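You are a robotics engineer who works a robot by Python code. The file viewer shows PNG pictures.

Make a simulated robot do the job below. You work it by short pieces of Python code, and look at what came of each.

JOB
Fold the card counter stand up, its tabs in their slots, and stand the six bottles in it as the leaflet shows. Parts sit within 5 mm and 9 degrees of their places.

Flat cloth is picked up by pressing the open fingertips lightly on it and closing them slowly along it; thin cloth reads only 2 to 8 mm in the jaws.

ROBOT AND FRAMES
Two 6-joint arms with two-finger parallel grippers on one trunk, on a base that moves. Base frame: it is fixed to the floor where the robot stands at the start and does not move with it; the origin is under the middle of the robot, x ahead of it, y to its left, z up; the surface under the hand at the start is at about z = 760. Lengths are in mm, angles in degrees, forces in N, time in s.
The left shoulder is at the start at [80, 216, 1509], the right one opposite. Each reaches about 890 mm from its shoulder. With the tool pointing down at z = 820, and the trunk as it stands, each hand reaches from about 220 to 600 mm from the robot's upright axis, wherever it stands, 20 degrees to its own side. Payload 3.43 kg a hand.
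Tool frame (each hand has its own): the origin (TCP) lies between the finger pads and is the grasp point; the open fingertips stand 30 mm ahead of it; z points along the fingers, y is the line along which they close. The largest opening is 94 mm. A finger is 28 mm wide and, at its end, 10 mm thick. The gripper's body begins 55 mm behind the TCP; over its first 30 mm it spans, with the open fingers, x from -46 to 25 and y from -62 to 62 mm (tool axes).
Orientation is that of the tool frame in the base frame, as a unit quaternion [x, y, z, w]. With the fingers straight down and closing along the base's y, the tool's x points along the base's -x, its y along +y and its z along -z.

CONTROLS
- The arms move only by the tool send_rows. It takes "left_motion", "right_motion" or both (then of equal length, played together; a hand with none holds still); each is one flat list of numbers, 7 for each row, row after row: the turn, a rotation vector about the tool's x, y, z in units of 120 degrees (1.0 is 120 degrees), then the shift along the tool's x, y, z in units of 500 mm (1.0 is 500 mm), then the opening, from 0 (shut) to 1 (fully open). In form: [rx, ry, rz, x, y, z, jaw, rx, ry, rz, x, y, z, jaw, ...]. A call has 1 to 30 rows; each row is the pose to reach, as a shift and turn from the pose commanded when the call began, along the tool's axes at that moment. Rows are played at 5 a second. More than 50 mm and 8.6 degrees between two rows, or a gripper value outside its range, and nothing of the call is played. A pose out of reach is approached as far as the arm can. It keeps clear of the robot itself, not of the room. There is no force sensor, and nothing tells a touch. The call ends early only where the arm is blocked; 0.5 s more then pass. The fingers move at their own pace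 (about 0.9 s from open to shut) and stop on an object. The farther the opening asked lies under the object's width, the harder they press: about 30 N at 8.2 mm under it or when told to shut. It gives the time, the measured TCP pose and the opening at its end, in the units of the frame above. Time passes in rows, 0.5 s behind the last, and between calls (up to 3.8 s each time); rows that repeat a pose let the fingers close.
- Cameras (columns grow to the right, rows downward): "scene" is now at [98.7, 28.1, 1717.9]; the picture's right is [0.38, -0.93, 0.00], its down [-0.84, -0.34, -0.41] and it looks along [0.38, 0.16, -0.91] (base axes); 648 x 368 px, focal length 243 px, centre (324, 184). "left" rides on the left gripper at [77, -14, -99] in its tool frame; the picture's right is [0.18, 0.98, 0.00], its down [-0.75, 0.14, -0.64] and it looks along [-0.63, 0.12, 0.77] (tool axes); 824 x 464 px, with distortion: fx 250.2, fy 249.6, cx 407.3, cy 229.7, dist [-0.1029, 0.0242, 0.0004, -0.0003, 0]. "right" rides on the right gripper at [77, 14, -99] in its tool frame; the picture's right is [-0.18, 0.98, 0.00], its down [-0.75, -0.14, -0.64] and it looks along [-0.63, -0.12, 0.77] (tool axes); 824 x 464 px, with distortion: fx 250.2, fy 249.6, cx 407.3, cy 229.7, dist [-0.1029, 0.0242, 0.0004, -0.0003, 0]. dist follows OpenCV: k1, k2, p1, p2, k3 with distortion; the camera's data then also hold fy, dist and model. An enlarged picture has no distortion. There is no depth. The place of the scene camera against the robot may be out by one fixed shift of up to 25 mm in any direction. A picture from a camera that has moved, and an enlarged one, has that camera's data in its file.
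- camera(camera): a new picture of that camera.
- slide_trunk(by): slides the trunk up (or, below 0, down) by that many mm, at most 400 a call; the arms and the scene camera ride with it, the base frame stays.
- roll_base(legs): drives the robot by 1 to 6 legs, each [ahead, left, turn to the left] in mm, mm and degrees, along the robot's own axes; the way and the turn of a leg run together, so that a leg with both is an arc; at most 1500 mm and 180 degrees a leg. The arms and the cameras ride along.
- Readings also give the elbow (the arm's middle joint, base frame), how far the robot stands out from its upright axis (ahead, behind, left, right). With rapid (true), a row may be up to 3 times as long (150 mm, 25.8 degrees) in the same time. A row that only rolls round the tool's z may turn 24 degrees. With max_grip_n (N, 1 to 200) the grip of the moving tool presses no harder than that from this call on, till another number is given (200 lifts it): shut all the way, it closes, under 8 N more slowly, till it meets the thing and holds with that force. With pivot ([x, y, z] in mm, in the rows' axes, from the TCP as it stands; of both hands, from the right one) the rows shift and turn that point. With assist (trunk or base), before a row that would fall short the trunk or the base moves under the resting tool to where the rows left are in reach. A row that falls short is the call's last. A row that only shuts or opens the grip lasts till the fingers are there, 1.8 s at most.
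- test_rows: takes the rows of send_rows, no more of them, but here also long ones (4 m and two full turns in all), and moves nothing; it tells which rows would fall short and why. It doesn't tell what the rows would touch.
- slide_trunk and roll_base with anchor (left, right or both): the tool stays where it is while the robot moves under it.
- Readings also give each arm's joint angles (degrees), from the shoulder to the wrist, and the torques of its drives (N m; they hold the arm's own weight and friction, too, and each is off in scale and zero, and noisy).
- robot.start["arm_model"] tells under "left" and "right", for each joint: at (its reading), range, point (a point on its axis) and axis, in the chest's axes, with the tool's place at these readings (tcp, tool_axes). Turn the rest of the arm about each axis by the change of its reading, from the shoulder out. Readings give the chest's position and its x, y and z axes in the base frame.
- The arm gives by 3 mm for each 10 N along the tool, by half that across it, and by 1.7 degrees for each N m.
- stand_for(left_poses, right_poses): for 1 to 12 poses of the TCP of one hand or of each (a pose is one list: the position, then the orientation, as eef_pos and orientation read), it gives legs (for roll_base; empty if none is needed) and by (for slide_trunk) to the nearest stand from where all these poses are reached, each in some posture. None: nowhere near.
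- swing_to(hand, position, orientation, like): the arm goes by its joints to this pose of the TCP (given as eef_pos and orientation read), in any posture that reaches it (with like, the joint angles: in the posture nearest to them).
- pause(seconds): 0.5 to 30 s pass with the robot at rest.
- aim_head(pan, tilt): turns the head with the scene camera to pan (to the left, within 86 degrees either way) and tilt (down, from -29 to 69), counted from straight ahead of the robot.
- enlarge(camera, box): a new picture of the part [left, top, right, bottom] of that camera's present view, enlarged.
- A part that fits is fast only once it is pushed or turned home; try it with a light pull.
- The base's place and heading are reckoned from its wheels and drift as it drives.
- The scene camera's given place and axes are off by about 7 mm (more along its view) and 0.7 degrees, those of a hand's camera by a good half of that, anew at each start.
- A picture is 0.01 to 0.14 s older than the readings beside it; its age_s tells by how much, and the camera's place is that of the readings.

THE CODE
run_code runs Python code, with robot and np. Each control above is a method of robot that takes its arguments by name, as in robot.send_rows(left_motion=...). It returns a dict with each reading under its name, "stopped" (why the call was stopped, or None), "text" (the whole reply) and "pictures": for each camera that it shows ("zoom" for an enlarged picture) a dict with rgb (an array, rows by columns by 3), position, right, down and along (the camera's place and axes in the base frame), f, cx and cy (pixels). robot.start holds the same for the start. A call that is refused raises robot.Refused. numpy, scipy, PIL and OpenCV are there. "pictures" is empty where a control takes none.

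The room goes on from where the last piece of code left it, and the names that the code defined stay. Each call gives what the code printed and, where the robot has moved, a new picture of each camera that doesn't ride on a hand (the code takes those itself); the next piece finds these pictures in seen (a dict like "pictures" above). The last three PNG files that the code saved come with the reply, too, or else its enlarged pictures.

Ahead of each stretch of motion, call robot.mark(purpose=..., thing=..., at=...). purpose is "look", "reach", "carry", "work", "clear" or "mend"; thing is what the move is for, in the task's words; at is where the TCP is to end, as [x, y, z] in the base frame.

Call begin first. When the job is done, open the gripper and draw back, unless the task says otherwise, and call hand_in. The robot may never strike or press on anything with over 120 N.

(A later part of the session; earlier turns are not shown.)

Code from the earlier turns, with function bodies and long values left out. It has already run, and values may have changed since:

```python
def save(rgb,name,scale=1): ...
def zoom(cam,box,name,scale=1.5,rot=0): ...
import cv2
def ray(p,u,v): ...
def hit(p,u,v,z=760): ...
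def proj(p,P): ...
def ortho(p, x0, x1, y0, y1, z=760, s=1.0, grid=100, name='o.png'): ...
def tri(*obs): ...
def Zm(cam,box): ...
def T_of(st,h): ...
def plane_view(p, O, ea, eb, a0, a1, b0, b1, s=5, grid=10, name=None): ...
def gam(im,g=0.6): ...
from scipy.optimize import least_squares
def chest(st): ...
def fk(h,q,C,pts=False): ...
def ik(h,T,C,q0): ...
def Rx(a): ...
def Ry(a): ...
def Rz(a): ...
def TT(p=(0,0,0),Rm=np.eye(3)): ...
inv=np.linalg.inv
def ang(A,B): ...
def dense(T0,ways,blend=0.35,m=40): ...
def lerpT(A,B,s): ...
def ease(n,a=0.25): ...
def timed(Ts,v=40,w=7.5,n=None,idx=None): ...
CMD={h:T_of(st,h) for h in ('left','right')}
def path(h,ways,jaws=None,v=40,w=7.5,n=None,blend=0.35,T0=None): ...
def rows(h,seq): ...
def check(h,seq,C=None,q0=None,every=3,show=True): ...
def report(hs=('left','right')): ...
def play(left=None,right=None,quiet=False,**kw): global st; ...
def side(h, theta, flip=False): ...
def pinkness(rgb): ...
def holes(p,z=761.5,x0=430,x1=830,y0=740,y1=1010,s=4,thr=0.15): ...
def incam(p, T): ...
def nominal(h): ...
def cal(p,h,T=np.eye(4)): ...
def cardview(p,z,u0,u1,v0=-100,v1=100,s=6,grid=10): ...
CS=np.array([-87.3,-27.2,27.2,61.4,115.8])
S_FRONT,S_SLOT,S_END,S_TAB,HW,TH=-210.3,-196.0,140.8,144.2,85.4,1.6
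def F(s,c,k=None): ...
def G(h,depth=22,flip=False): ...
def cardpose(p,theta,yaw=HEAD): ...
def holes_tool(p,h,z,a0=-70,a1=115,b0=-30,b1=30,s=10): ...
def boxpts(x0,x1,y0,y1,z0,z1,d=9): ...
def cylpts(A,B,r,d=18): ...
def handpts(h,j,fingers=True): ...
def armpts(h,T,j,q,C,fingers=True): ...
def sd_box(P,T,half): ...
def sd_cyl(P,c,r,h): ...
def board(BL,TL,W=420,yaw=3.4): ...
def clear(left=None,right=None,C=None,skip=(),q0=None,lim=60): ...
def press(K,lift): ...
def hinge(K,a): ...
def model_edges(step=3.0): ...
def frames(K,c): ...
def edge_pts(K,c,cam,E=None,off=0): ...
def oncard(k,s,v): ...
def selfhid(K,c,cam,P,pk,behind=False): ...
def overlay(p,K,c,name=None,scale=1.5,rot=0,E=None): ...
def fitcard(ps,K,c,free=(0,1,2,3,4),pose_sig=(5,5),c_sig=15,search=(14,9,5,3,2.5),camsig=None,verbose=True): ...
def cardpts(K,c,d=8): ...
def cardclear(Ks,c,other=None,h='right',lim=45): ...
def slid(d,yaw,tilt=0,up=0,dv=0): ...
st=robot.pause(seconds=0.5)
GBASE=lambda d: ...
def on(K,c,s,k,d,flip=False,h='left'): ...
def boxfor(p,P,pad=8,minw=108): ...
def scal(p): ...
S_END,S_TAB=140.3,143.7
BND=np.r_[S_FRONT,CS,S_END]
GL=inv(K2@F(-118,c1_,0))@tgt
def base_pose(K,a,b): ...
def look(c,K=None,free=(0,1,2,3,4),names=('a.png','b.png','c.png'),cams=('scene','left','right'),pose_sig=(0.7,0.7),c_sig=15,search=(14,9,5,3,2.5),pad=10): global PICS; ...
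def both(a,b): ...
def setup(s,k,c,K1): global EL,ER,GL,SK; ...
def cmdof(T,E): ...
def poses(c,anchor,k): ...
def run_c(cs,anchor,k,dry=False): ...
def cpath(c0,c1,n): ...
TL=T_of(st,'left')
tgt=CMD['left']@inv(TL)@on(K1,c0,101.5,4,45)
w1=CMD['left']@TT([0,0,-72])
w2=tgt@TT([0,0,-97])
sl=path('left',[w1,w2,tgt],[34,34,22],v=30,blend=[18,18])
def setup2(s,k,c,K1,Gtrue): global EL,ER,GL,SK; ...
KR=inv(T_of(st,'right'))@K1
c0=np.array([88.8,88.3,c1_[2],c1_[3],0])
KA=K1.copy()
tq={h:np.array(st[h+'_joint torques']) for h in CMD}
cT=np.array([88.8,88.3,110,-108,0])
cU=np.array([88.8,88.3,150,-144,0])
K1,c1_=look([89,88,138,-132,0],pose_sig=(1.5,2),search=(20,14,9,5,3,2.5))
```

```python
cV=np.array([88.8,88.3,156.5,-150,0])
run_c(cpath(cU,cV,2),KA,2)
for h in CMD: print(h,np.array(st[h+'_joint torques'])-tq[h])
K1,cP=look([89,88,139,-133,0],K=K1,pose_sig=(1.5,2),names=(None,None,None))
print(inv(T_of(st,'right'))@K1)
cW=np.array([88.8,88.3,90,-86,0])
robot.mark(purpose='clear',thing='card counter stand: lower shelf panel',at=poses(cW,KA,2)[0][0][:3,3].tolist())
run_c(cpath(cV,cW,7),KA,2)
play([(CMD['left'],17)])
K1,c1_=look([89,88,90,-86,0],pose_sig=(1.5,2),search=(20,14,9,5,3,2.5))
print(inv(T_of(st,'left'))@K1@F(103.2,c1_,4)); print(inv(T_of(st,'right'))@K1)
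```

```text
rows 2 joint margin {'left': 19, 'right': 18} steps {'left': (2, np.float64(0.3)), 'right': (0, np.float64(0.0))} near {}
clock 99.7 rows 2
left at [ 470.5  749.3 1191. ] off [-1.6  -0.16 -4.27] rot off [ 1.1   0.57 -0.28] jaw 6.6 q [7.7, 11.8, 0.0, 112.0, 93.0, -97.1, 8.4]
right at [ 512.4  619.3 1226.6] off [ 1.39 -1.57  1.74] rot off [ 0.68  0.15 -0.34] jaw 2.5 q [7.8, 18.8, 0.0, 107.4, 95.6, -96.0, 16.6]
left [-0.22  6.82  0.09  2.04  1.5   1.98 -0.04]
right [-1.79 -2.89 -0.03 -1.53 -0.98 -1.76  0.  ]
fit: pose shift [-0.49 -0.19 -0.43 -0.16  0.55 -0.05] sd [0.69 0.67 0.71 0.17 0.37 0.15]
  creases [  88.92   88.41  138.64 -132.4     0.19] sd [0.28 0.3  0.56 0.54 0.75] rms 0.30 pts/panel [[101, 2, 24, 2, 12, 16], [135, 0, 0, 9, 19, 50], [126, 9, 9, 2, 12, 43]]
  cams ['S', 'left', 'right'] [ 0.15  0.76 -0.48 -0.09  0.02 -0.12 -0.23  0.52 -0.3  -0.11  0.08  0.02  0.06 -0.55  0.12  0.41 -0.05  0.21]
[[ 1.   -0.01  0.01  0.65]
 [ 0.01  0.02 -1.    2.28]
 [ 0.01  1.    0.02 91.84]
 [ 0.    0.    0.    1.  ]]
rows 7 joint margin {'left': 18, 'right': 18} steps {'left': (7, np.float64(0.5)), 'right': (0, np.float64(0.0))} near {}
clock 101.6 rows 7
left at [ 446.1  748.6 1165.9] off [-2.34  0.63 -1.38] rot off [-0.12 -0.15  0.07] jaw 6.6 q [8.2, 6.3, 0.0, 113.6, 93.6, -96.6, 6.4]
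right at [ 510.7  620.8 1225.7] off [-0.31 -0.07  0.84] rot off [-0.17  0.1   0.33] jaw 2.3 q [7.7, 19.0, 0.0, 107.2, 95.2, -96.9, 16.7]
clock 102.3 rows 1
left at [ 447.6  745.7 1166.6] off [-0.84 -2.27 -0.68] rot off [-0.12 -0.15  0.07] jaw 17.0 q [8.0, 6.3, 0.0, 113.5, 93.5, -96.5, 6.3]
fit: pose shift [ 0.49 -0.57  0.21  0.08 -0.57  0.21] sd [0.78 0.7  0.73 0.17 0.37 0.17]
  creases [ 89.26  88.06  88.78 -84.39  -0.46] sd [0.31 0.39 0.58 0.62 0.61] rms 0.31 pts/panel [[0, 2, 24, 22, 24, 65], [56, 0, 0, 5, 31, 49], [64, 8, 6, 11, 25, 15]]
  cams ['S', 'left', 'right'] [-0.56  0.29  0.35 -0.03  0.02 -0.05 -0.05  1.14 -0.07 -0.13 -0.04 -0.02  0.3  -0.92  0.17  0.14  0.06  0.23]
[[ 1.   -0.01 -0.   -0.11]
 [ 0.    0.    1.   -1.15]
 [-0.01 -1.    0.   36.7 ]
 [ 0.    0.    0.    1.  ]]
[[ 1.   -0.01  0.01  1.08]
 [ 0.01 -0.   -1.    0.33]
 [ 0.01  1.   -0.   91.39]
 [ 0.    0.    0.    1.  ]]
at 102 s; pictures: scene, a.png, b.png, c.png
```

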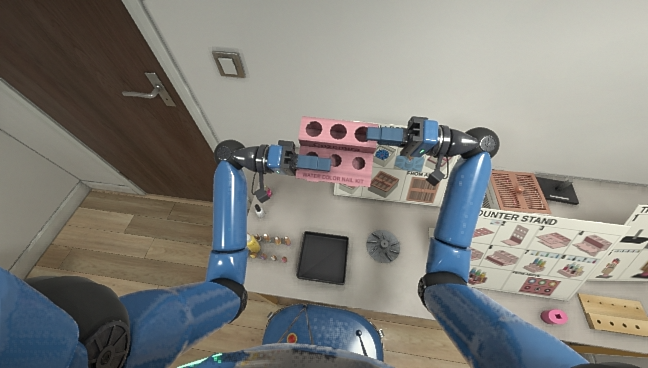

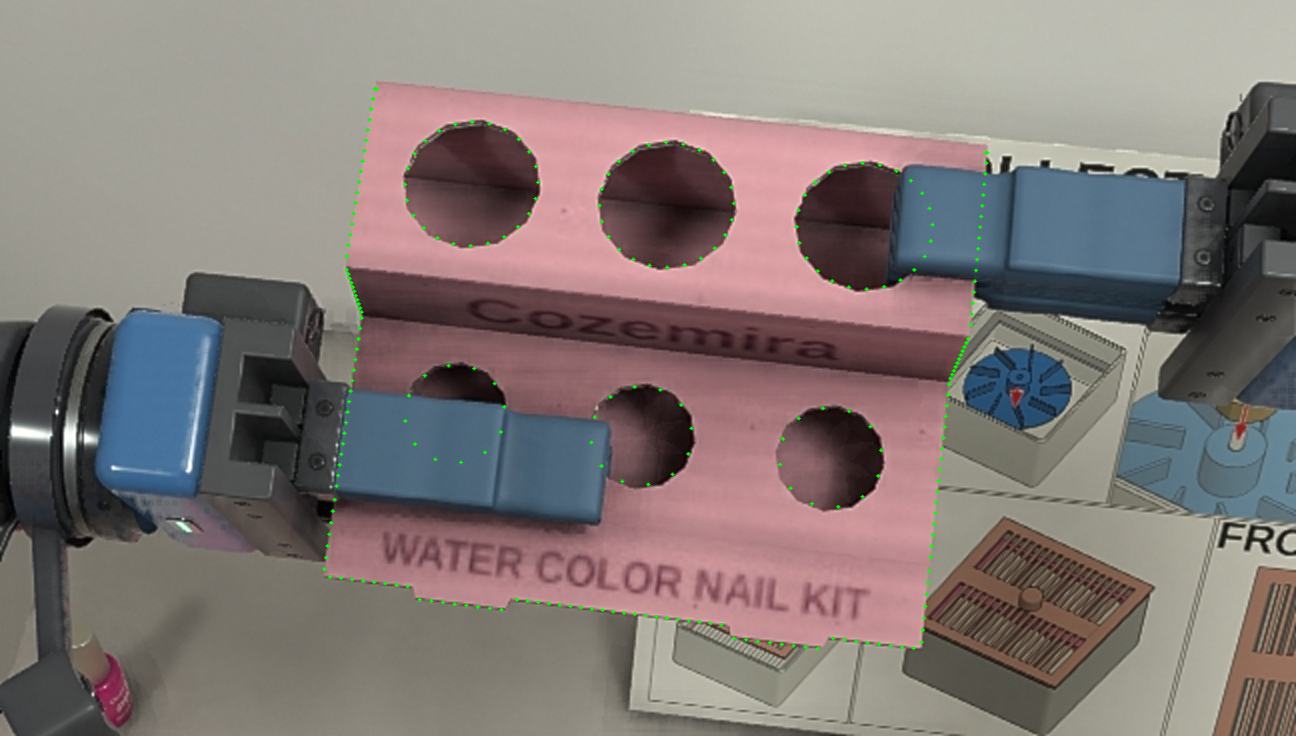

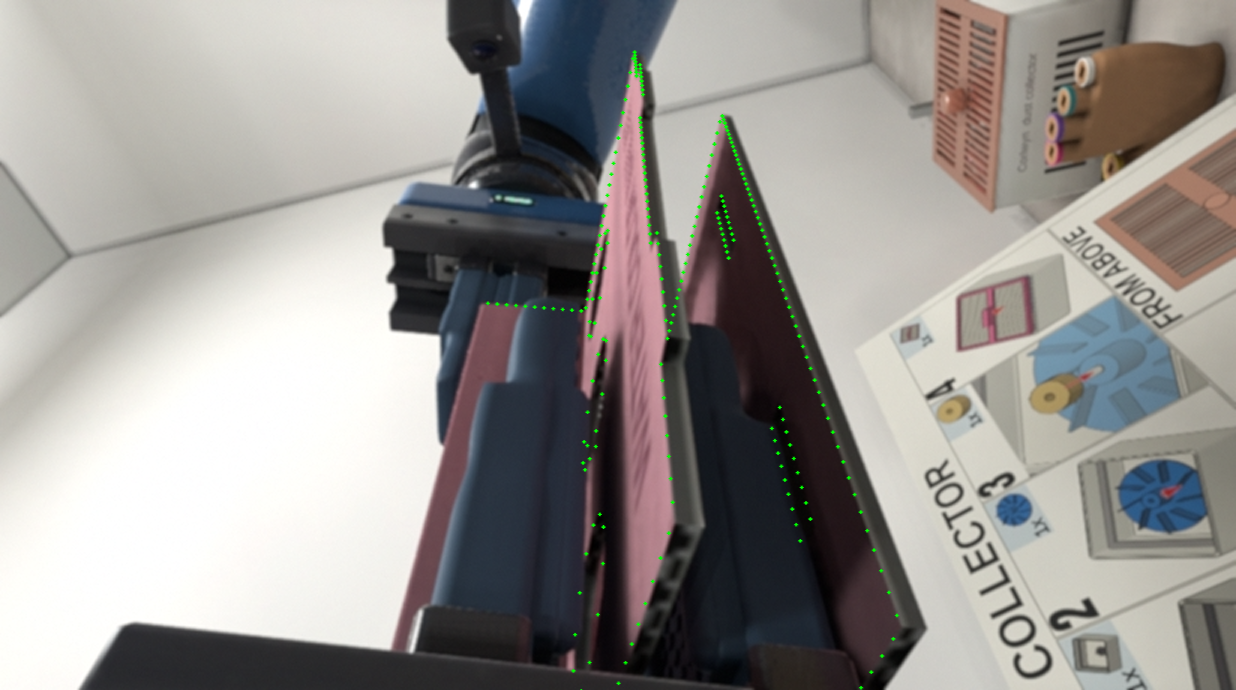

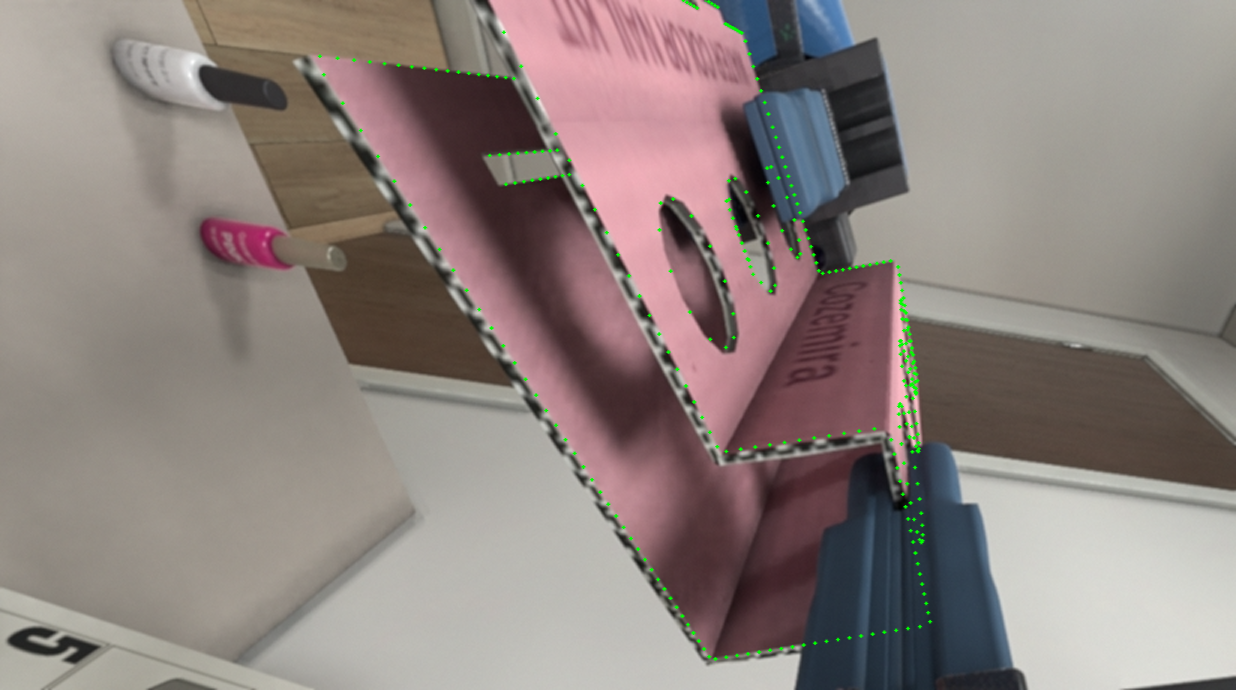

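```python
KR=inv(T_of(st,'right'))@K1
def tabpos(c,s=S_TAB): return (inv(F(S_SLOT,c,0))@F(s,c,5))[[0,2],3]   # + = toward the back wall, height over the base's mid-plane
cr=np.array([89.2,88.2,88.8,-84.4,0])
for c5 in (84,86,88,90,92): c=cr.copy(); c[4]=c5; print(c5,tabpos(c),tabpos(c,S_END))
print('square',tabpos([90,90,90,-90,90]),tabpos([90,90,90,-90,90],S_END))
S5=115.8+14.5+14
def finger_base(c):
    T=inv(F(0,c,0))@F(S5,c,5)@G('left',-7); P=np.vstack([boxpts(-14,14,1,11.5,7,29,3)*[1,g,1] for g in (1,-1)])@T[:3,:3].T+T[:3,3]
    return sd_box(P,TT([(S_FRONT+CS[0])/2,0,0]),np.array([61.5,HW,0.8])).min()
for a,b in ((88.8,-84.4),(82,-97),(80,-99)):
    print(a,b,[round(finger_base([89.2,88.2,a,b,x]),1) for x in range(0,145,12)])
```

```text
84 [-3.49 -1.1 ] [-3.24  2.29]
86 [-2.52 -1.15] [-2.39  2.25]
88 [-1.54 -1.17] [-1.53  2.23]
90 [-0.57 -1.16] [-0.68  2.24]
92 [ 0.4  -1.11] [0.18 2.28]
square [-0.1 -2. ] [-0.1  1.4]
88.8 -84.4 [np.float64(14.0), np.float64(10.7), np.float64(6.2), np.float64(1.2), np.float64(-0.5), np.float64(-0.7), np.float64(-0.5), np.float64(-0.5), np.float64(-0.7), np.float64(-0.5), np.float64(-0.8), np.float64(-0.8), np.float64(-0.6)]
82 -97 [np.float64(38.5), np.float64(34.8), np.float64(31.6), np.float64(27.2), np.float64(21.2), np.float64(13.8), np.float64(5.2), np.float64(1.0), np.float64(0.7), np.float64(2.0), np.float64(0.6), np.float64(1.1), np.float64(3.6)]
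80 -99 [np.float64(43.5), np.float64(39.8), np.float64(36.4), np.float64(32.5), np.float64(26.8), np.float64(19.3), np.float64(10.7), np.float64(5.4), np.float64(4.4), np.float64(5.3), np.float64(4.7), np.float64(4.6), np.float64(6.4)]
at 102 s; pictures: none, as the robot has not moved
```

```python
S5=115.8+15+14; TL=T_of(st,'left'); c0=np.array([89.2,88.2,c1_[2],c1_[3],0])
tgt=CMD['left']@inv(TL)@on(K1,c0,S5,5,-6)
robot.mark(purpose='reach',thing='card counter stand: front wall',at=tgt[:3,3].tolist())
play(path('left',[tgt],[15],n=6))
K1,c1_=look(c0,names=(None,'b.png',None)); TL=T_of(st,'left')
print(inv(TL)@K1@F(S5,c1_,5))
ZZ=cal(Zm('left',[335,100,473,240]),'left')
plane_view(ZZ,[0,0,6],[1,0,0],[0,-1,0],-40,30,-25,25,s=14,grid=5,name='a.png');
```

```text
clock 104.1 rows 6
left at [ 406.4  801.5 1151.3] off [-0.43  1.29 -0.79] rot off [-0.17 -0.3  -0.25] jaw 14.8 q [18.1, 2.1, 0.0, 115.8, 98.4, -106.1, 4.9]
fit: pose shift [ 0.01  0.21  0.21  0.07 -0.19  0.18] sd [0.59 0.56 0.54 0.16 0.32 0.2 ]
  creases [ 89.63  87.95  89.14 -85.33   0.9 ] sd [0.33 0.41 0.63 0.66 0.71] rms 0.30 pts/panel [[0, 2, 24, 22, 34, 57], [68, 0, 0, 3, 7, 55], [70, 8, 5, 11, 41, 17]]
  cams ['S', 'left', 'right'] [-0.54  0.72  0.25  0.02  0.02 -0.14 -0.24 -0.06  0.2  -0.1  -0.25 -0.07  0.24 -0.5   0.18  0.2   0.17  0.13]
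[[ 1.    0.   -0.    0.1 ]
 [ 0.   -0.    1.    0.11]
 [ 0.   -1.   -0.   94.84]
 [ 0.    0.    0.    1.  ]]
at 104 s; pictures: scene, b.png, a.png
```

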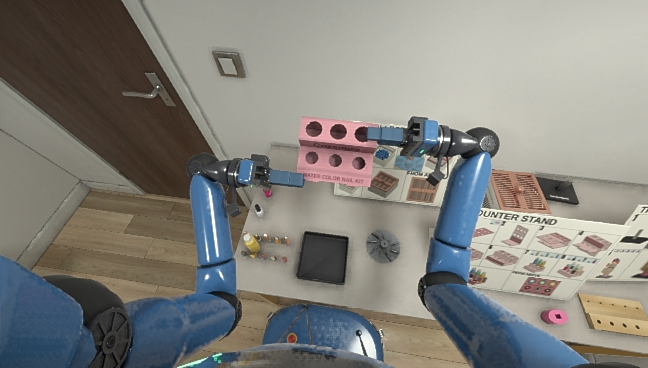

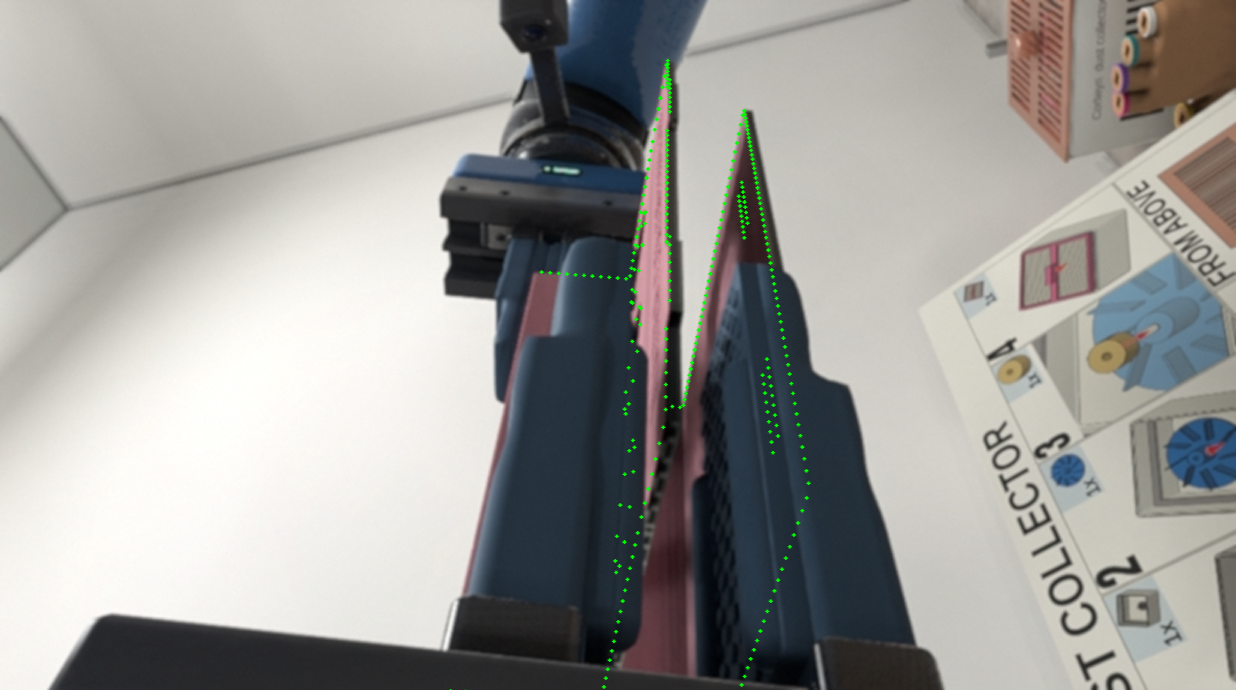

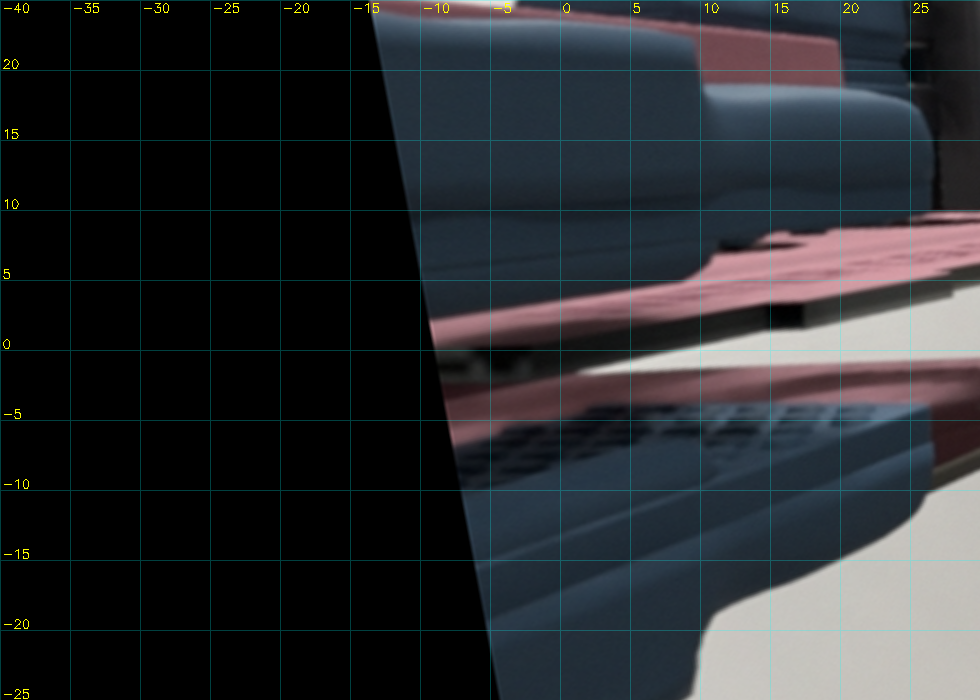

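```python
tgt=CMD['left']@inv(TL)@on(K1,c1_,S5,5,-6.3)
play([(tgt,10),(tgt,0),(tgt,0)])
K1,c1_=look(c1_,names=(None,None,None)); TL=T_of(st,'left'); print(inv(TL)@K1@F(S5,c1_,5))
KR=inv(T_of(st,'right'))@K1; KA=K1.copy(); c0=np.array([89.3,88.1,c1_[2],c1_[3],c1_[4]])
D=inv(TL)@K1@F(S5,c1_,5); setup2(S5-D[0,3],5,c0,K1,G('left',HW-D[2,3]))
tq={h:np.array(st[h+'_joint torques']) for h in CMD}
n=17; e=ease(n); lift=np.clip(e/0.55,0,1); lift=lift*lift*(3-2*lift)
cs=[np.array([89.3,88.1,c0[2]+(80-c0[2])*l,c0[3]+(-99-c0[3])*l,c0[4]+(120-c0[4])*s]) for s,l in zip(e,lift)]
print([round(finger_base(c),1) for c in cs])
robot.mark(purpose='work',thing='card counter stand: fold the front wall down',at=poses([89.3,88.1,80,-99,90],KA,2)[0][0][:3,3].tolist())
if 0.8<st['left_gripper_width']<4:
    run_c(cs,KA,2); report(['right'])
    for h in CMD: print(h,np.array(st[h+'_joint torques'])-tq[h])
    K1,c1_=look([89.3,88.1,81,-98,116],pose_sig=(1.5,2),search=(20,14,9,5,3,2.5))
    print(inv(T_of(st,'left'))@K1@F(S5,c1_,5)); print(inv(T_of(st,'right'))@K1)
```

```text
clock 105.2 rows 3
left at [ 407.1  797.2 1152.1] off [0.45 0.15 0.12] rot off [-0.13  0.06 -0.51] jaw 2.0 q [17.4, 2.0, 0.0, 116.0, 98.0, -105.5, 5.0]
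fit: pose shift [-0.04  0.17 -0.   -0.01 -0.24  0.18] sd [0.59 0.56 0.55 0.17 0.36 0.2 ]
  creases [ 89.6   88.    88.88 -85.96   0.89] sd [0.33 0.42 0.64 0.68 0.91] rms 0.30 pts/panel [[0, 2, 24, 22, 34, 55], [50, 0, 0, 8, 1, 34], [71, 8, 6, 11, 41, 12]]
  cams ['S', 'left', 'right'] [-0.47  0.66  0.05  0.01  0.01 -0.12 -0.26  0.11 -0.17 -0.1  -0.04 -0.1   0.28 -0.56  0.13  0.27  0.15  0.16]
[[ 1.    0.    0.01  0.47]
 [-0.01 -0.    1.   -0.82]
 [ 0.   -1.   -0.   90.25]
 [ 0.    0.    0.    1.  ]]
offsets [ 0.22 -0.11 -0.9 ] [ 0.11 -0.23 -1.14]
[np.float64(15.3), np.float64(14.8), np.float64(14.7), np.float64(15.8), np.float64(17.9), np.float64(20.1), np.float64(21.1), np.float64(20.1), np.float64(15.9), np.float64(9.4), np.float64(5.2), np.float64(4.1), np.float64(4.0), np.float64(5.0), np.float64(4.8), np.float64(4.3), np.float64(4.2)]
rows 17 joint margin {'left': 10, 'right': 18} steps {'left': (4, np.float64(9.0)), 'right': (0, np.float64(0.0))} near {}
Traceback (most recent call last):
  File "code62", line 13, in <module>
    run_c(cs,KA,2); report(['right'])
    ~~~~~^^^^^^^^^
  File "code53", line 15, in run_c
    if not dry: return play(sl,sr)
                       ~~~~^^^^^^^
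  File "code11", line 89, in play
    st=robot.send_rows(**{h+'_motion':rows(h,s[a:a+step]) for h,s in S.items()},**kw)
Refused: row 10 steps farther than a row can; nothing moved
at 105 s; pictures: scene, 275_zoom.png, 277_zoom.png, 279_zoom.png
```

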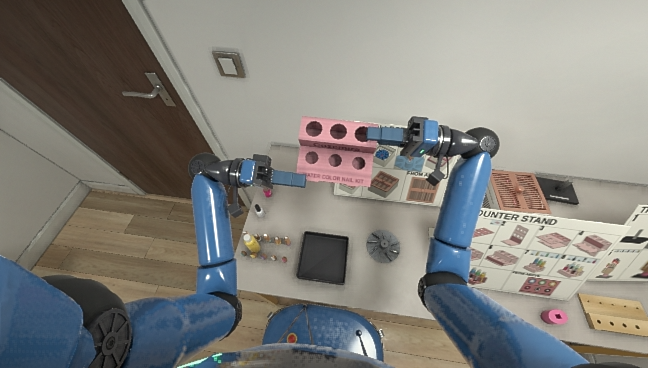

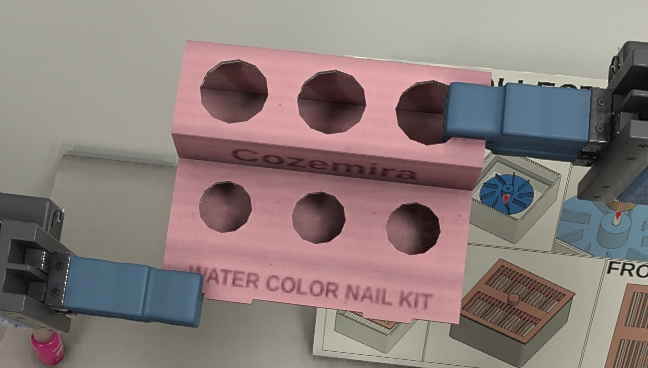

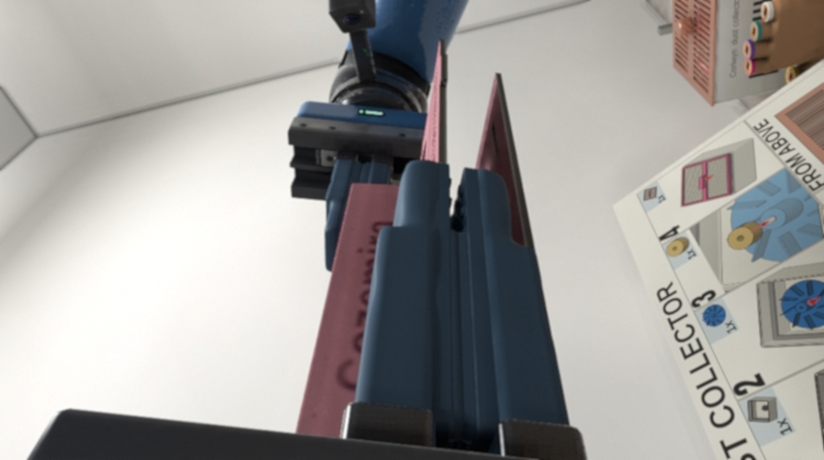

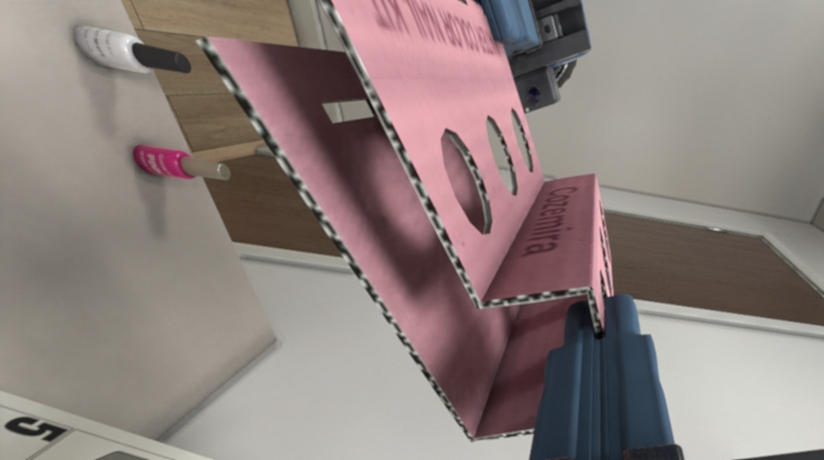

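```python
n=19; e=ease(n); lift=np.clip(e/0.55,0,1); lift=lift*lift*(3-2*lift)
cs=[np.array([89.3,88.1,c0[2]+(80-c0[2])*l,c0[3]+(-99-c0[3])*l,c0[4]+(120-c0[4])*s]) for s,l in zip(e,lift)]
run_c(cs,KA,2); report(['right'])
for h in CMD: print(h,np.array(st[h+'_joint torques'])-tq[h])
K1,c1_=look([89.3,88.1,81,-98,116],pose_sig=(1.5,2),search=(20,14,9,5,3,2.5))
print(inv(T_of(st,'left'))@K1@F(S5,c1_,5)); print(inv(T_of(st,'right'))@K1)
```

```text
rows 19 joint margin {'left': 10, 'right': 18} steps {'left': (4, np.float64(8.0)), 'right': (0, np.float64(0.0))} near {}
clock 109.3 rows 19
left at [ 437.1  800.4 1157.6] off [-0.9   1.42 -0.24] rot off [ 0.09 -0.02  0.25] jaw 2.0 q [16.0, 6.6, 0.0, 111.3, 97.4, -104.0, -92.5]
right at [ 510.   621.1 1226.2] off [-1.01  0.23  1.34] rot off [0.11 0.29 0.05] jaw 2.3 q [7.6, 18.8, 0.0, 107.3, 95.2, -96.5, 16.8]
right at [ 510.   621.1 1226.2] off [-1.01  0.23  1.34] rot off [0.11 0.29 0.05] jaw 2.3 q [7.6, 18.8, 0.0, 107.3, 95.2, -96.5, 16.8]
left [ 0.66  1.48 -0.06  0.6   0.88  0.44 -0.11]
right [ 0.15  0.18  0.09 -0.9  -0.42 -0.3  -0.08]
fit: pose shift [-0.8   0.64 -0.14  0.15  0.68 -0.2 ] sd [0.68 0.66 0.67 0.15 0.29 0.15]
  creases [ 88.69  88.15  80.05 -97.7  117.28] sd [0.2  0.26 0.52 0.54 0.86] rms 0.35 pts/panel [[90, 2, 24, 22, 34, 16], [123, 19, 46, 0, 10, 0], [108, 8, 6, 11, 48, 1]]
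  cams ['S', 'left', 'right'] [-0.82  1.16  0.77 -0.06 -0.01 -0.06 -0.34 -0.32  0.07 -0.22  0.11 -0.1   0.18 -0.16 -0.37  0.4  -0.17  0.07]
[[ 1.    0.    0.05 -1.17]
 [-0.05  0.    1.   -0.93]
 [ 0.   -1.    0.   91.09]
 [ 0.    0.    0.    1.  ]]
[[ 1.   -0.01  0.01  0.23]
 [ 0.01 -0.   -1.    0.47]
 [ 0.01  1.   -0.   92.18]
 [ 0.    0.    0.    1.  ]]
at 109 s; pictures: scene, a.png, b.png, c.png
```

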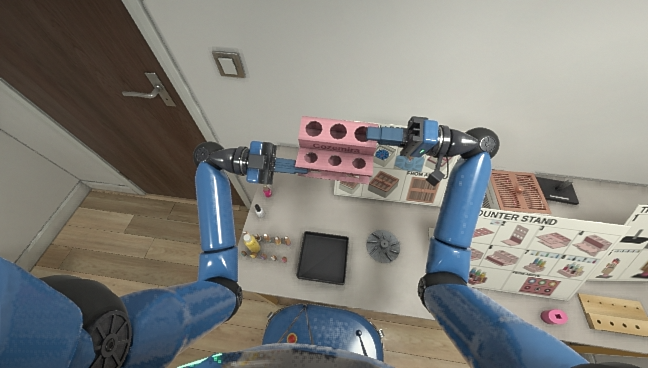

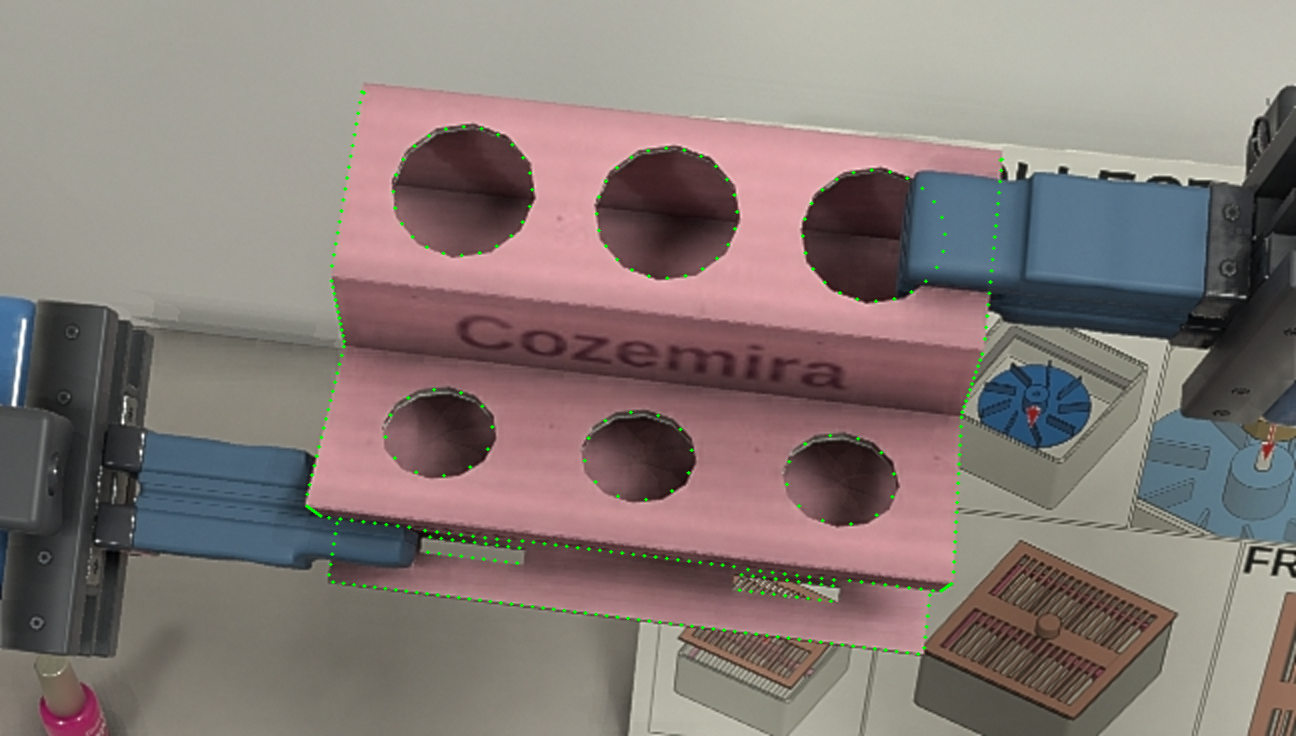

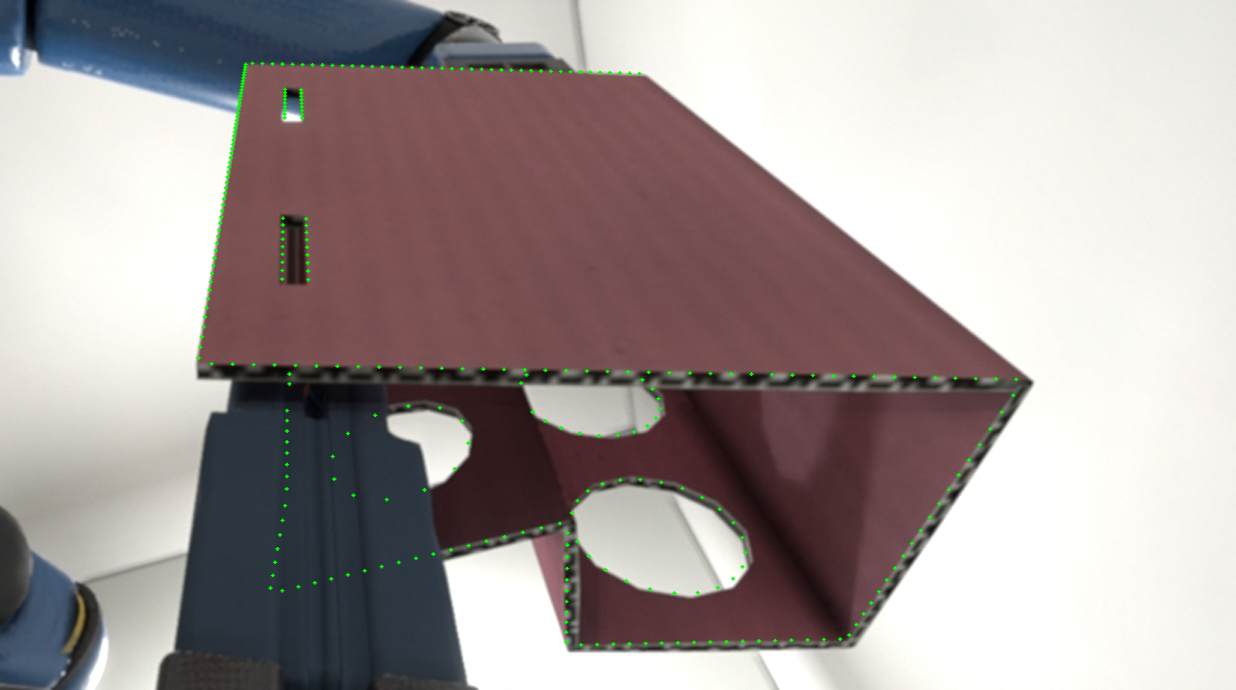

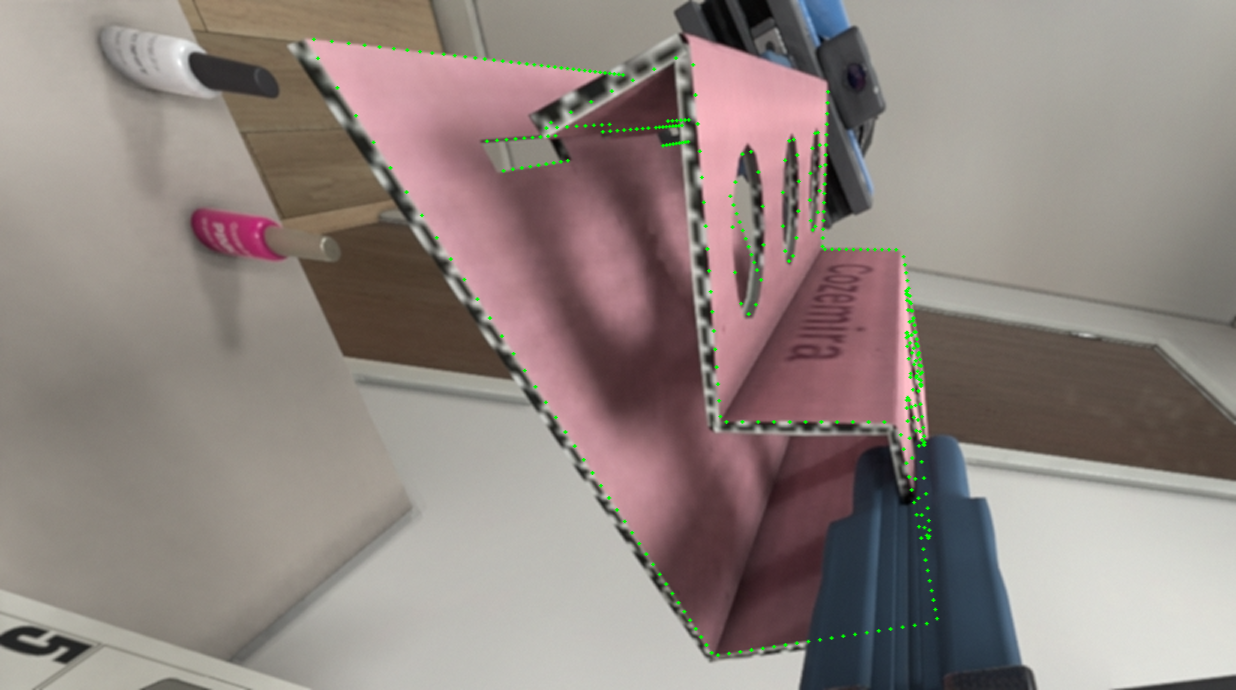

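```python
def profile(q,K,c,v=-HW,name='c.png',s=9,rng=(-35,105,-75,10)):
    O=(K@np.r_[0,v,0,1])[:3]; im=plane_view(q,O,K[:3,0],-K[:3,2],*rng,s=s,grid=0)
    for k in range(6):
        for t in np.arange(BND[k],BND[k+1],4):
            P=F(t,c,k)[:3,3]; cv2.circle(im,(int(round((P[0]-rng[0])*s*16)),int(round((rng[3]+P[2])*s*16))),24,(0,255,0),-1,cv2.LINE_AA,4)
    if name: save(im,name)
    return im
cX=np.array([89.3,88.1,81,-97.5,142.5])
cs2=cpath(cs[-1],cX,5); print([round(finger_base(c),1) for c in cs2])
run_c(cs2,KA,2); report(['right'])
for h in CMD: print(h,np.array(st[h+'_joint torques'])-tq[h])
K1,c1_=look([89,88.1,81,-96.5,140],pose_sig=(1.5,2),names=('a.png','b.png',None))
print(inv(T_of(st,'left'))@K1@F(S5,c1_,5)); print(inv(T_of(st,'right'))@K1)
profile(PICS[2],K1,c1_);
```

```text
[np.float64(3.7), np.float64(3.1), np.float64(3.0), np.float64(3.4), np.float64(3.8)]
rows 5 joint margin {'left': 11, 'right': 18} steps {'left': (3, np.float64(6.4)), 'right': (0, np.float64(0.0))} near {}
clock 111.1 rows 5
left at [ 448.   799.5 1163.4] off [ 0.35 -0.05 -0.65] rot off [0.08 0.26 0.07] jaw 1.9 q [15.7, 8.5, 0.0, 110.0, 97.5, -103.8, -116.7]
right at [ 510.   621.3 1226.6] off [-1.01  0.43  1.74] rot off [ 0.15  0.37 -0.18] jaw 2.3 q [7.6, 18.7, 0.0, 107.5, 95.1, -96.2, 16.9]
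right at [ 510.   621.3 1226.6] off [-1.01  0.43  1.74] rot off [ 0.15  0.37 -0.18] jaw 2.3 q [7.6, 18.7, 0.0, 107.5, 95.1, -96.2, 16.9]
left [ 0.83  1.92  0.02  0.65  1.21  0.1  -0.1 ]
right [ 0.19 -0.82  0.09 -1.14 -0.51 -0.37 -0.14]
fit: pose shift [-0.65 -0.13 -0.15  0.07  0.83 -0.27] sd [0.67 0.65 0.66 0.15 0.31 0.15]
  creases [ 88.63  88.26  81.01 -95.15 140.2 ] sd [0.17 0.28 0.45 0.5  0.61] rms 0.36 pts/panel [[93, 2, 24, 22, 34, 2], [142, 19, 54, 9, 6, 0], [100, 9, 6, 11, 46, 9]]
  cams ['S', 'left', 'right'] [-0.7   1.05  0.62 -0.2   0.01 -0.02 -0.33  0.92  0.02 -0.32 -0.09 -0.28  0.19 -1.04 -0.28  0.41  0.02  0.1 ]
[[ 1.   -0.    0.02 -1.44]
 [-0.02  0.    1.    0.19]
 [-0.   -1.    0.   89.87]
 [ 0.    0.    0.    1.  ]]
[[ 1.   -0.01  0.02  0.39]
 [ 0.02 -0.   -1.    0.48]
 [ 0.01  1.   -0.   91.41]
 [ 0.    0.    0.    1.  ]]
at 111 s; pictures: scene, a.png, b.png, c.png
```

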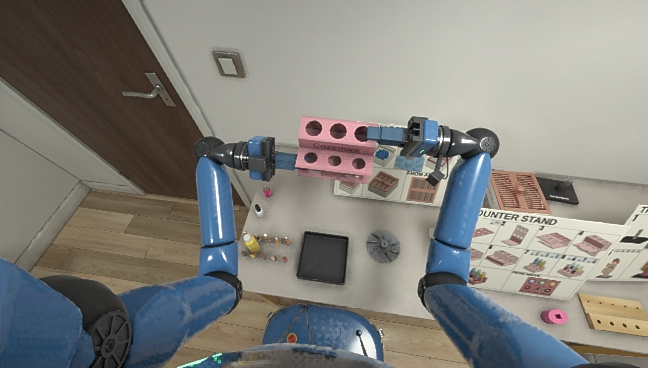

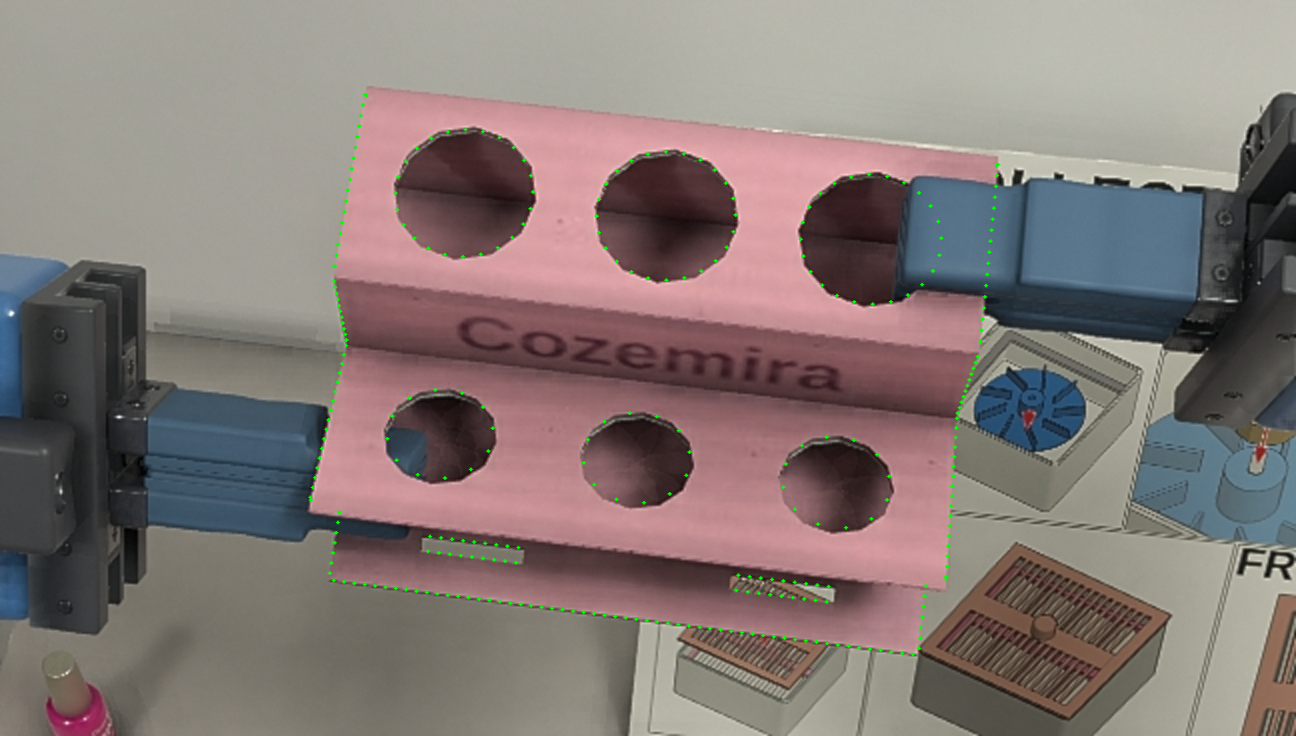

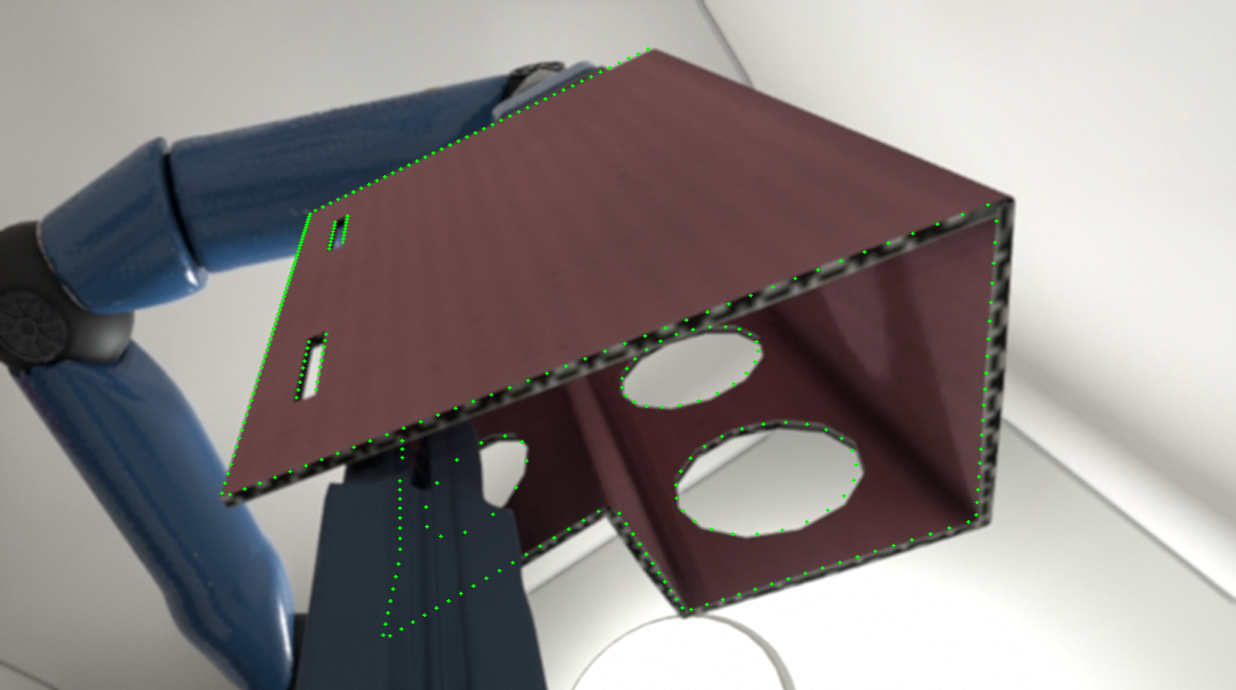

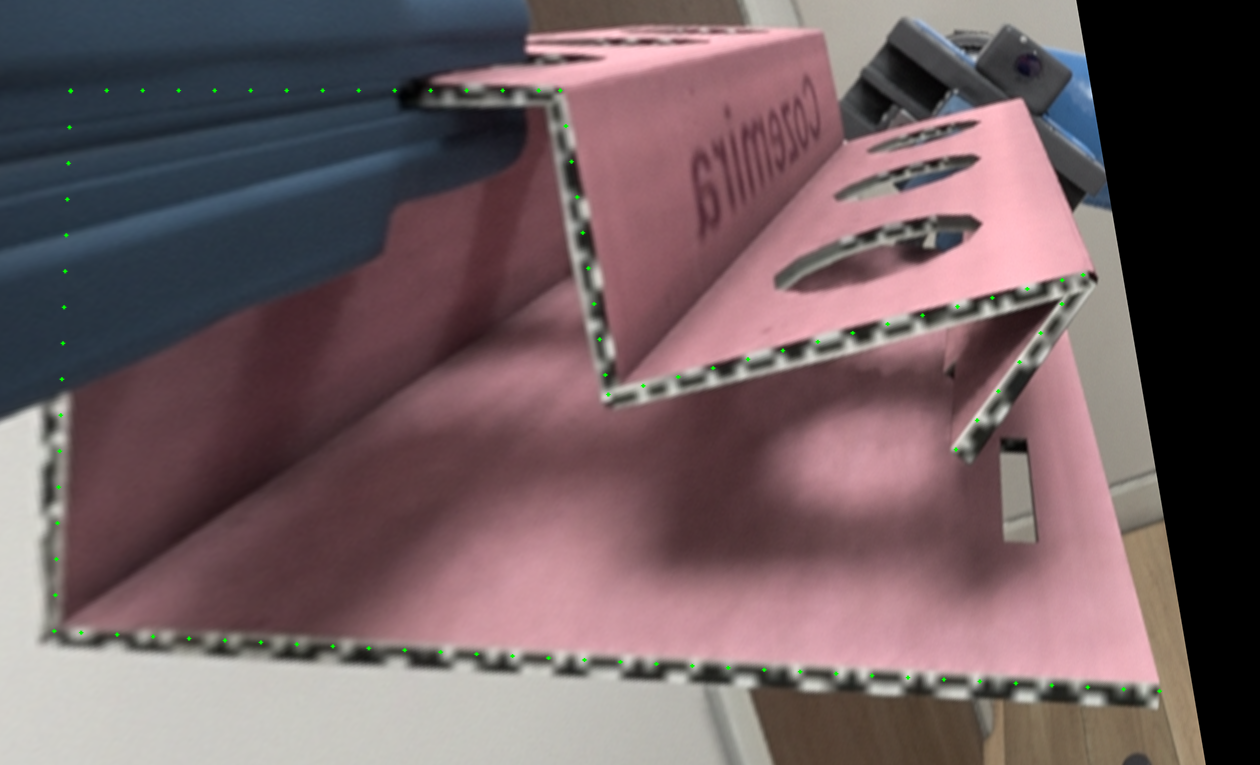

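```python
def relbase(c): T=inv(F(S_SLOT,c,0))@F(115.8,c,5); return np.array([T[0,3],T[2,3],np.degrees(np.arctan2(T[2,0],T[0,0]))])
sol=least_squares(lambda x: relbase([88.7,88.2,*x])-[0,46,-90],[81,-97,108]).x; print(sol,finger_base([88.7,88.2,*sol]))
cY=np.r_[89.3,88.1,sol]
cs3=cpath(cX,cY,6); print([round(finger_base(c),1) for c in cs3])
robot.mark(purpose='work',thing='card counter stand: tabs over their slots',at=poses(cY,KA,2)[0][0][:3,3].tolist())
run_c(cs3,KA,2)
robot.mark(purpose='clear',thing='card counter stand: front wall',at=(CMD['left']@TT([0,0,-38]))[:3,3].tolist())
T=CMD['left'].copy()
play([(T,10)]+[(T@TT([0,0,-d]),10) for d in 38*ease(5)])
K1,c1_=look([88.7,88.1,88.8,-85,89],pose_sig=(1.5,2),names=('a.png','b.png',None))
print(tabpos(c1_),tabpos(c1_,S_END)); profile(PICS[2],K1,c1_);
```

```text
[  86.31 -101.34  108.14] 2.200000000580631
[np.float64(3.1), np.float64(1.6), np.float64(0.6), np.float64(0.4), np.float64(0.8), np.float64(1.2)]
rows 6 joint margin {'left': 11, 'right': 18} steps {'left': (3, np.float64(7.0)), 'right': (0, np.float64(0.0))} near {}
clock 112.6 rows 6
left at [ 438.7  799.4 1152.1] off [ 0.36  0.37 -1.05] rot off [-0.55 -0.08 -0.29] jaw 1.9 q [15.9, 6.7, 0.0, 110.0, 97.8, -104.3, -85.8]
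right at [ 510.2  621.1 1225.9] off [-0.81  0.23  1.04] rot off [ 0.08  0.19 -0.2 ] jaw 2.3 q [7.6, 18.7, 0.0, 107.5, 94.9, -96.4, 16.8]
clock 115.3 rows 6
left at [ 434.3  835.7 1152. ] off [-1.59 -1.26 -1.21] rot off [ 0.04 -0.13  0.01] jaw 9.7 q [21.3, 8.1, 0.0, 108.4, 99.8, -109.0, -85.3]
fit: pose shift [-1.81 -0.26  0.2   0.12  0.21 -0.24] sd [0.68 0.66 0.69 0.14 0.32 0.14]
  creases [ 88.06  89.14  84.34 -87.63  95.66] sd [0.21 0.31 0.54 0.58 1.39] rms 0.35 pts/panel [[60, 2, 23, 22, 34, 14], [119, 19, 51, 5, 14, 0], [111, 8, 6, 11, 41, 0]]
  cams ['S', 'left', 'right'] [-0.13  0.81  0.56 -0.2  -0.   -0.   -0.63  0.69  0.18 -0.37  0.1   0.02 -0.14 -0.75 -0.45  0.28 -0.34 -0.17]
[-2.93  6.76] [-2.91 10.16]
at 115 s; pictures: scene, a.png, b.png, c.png
```

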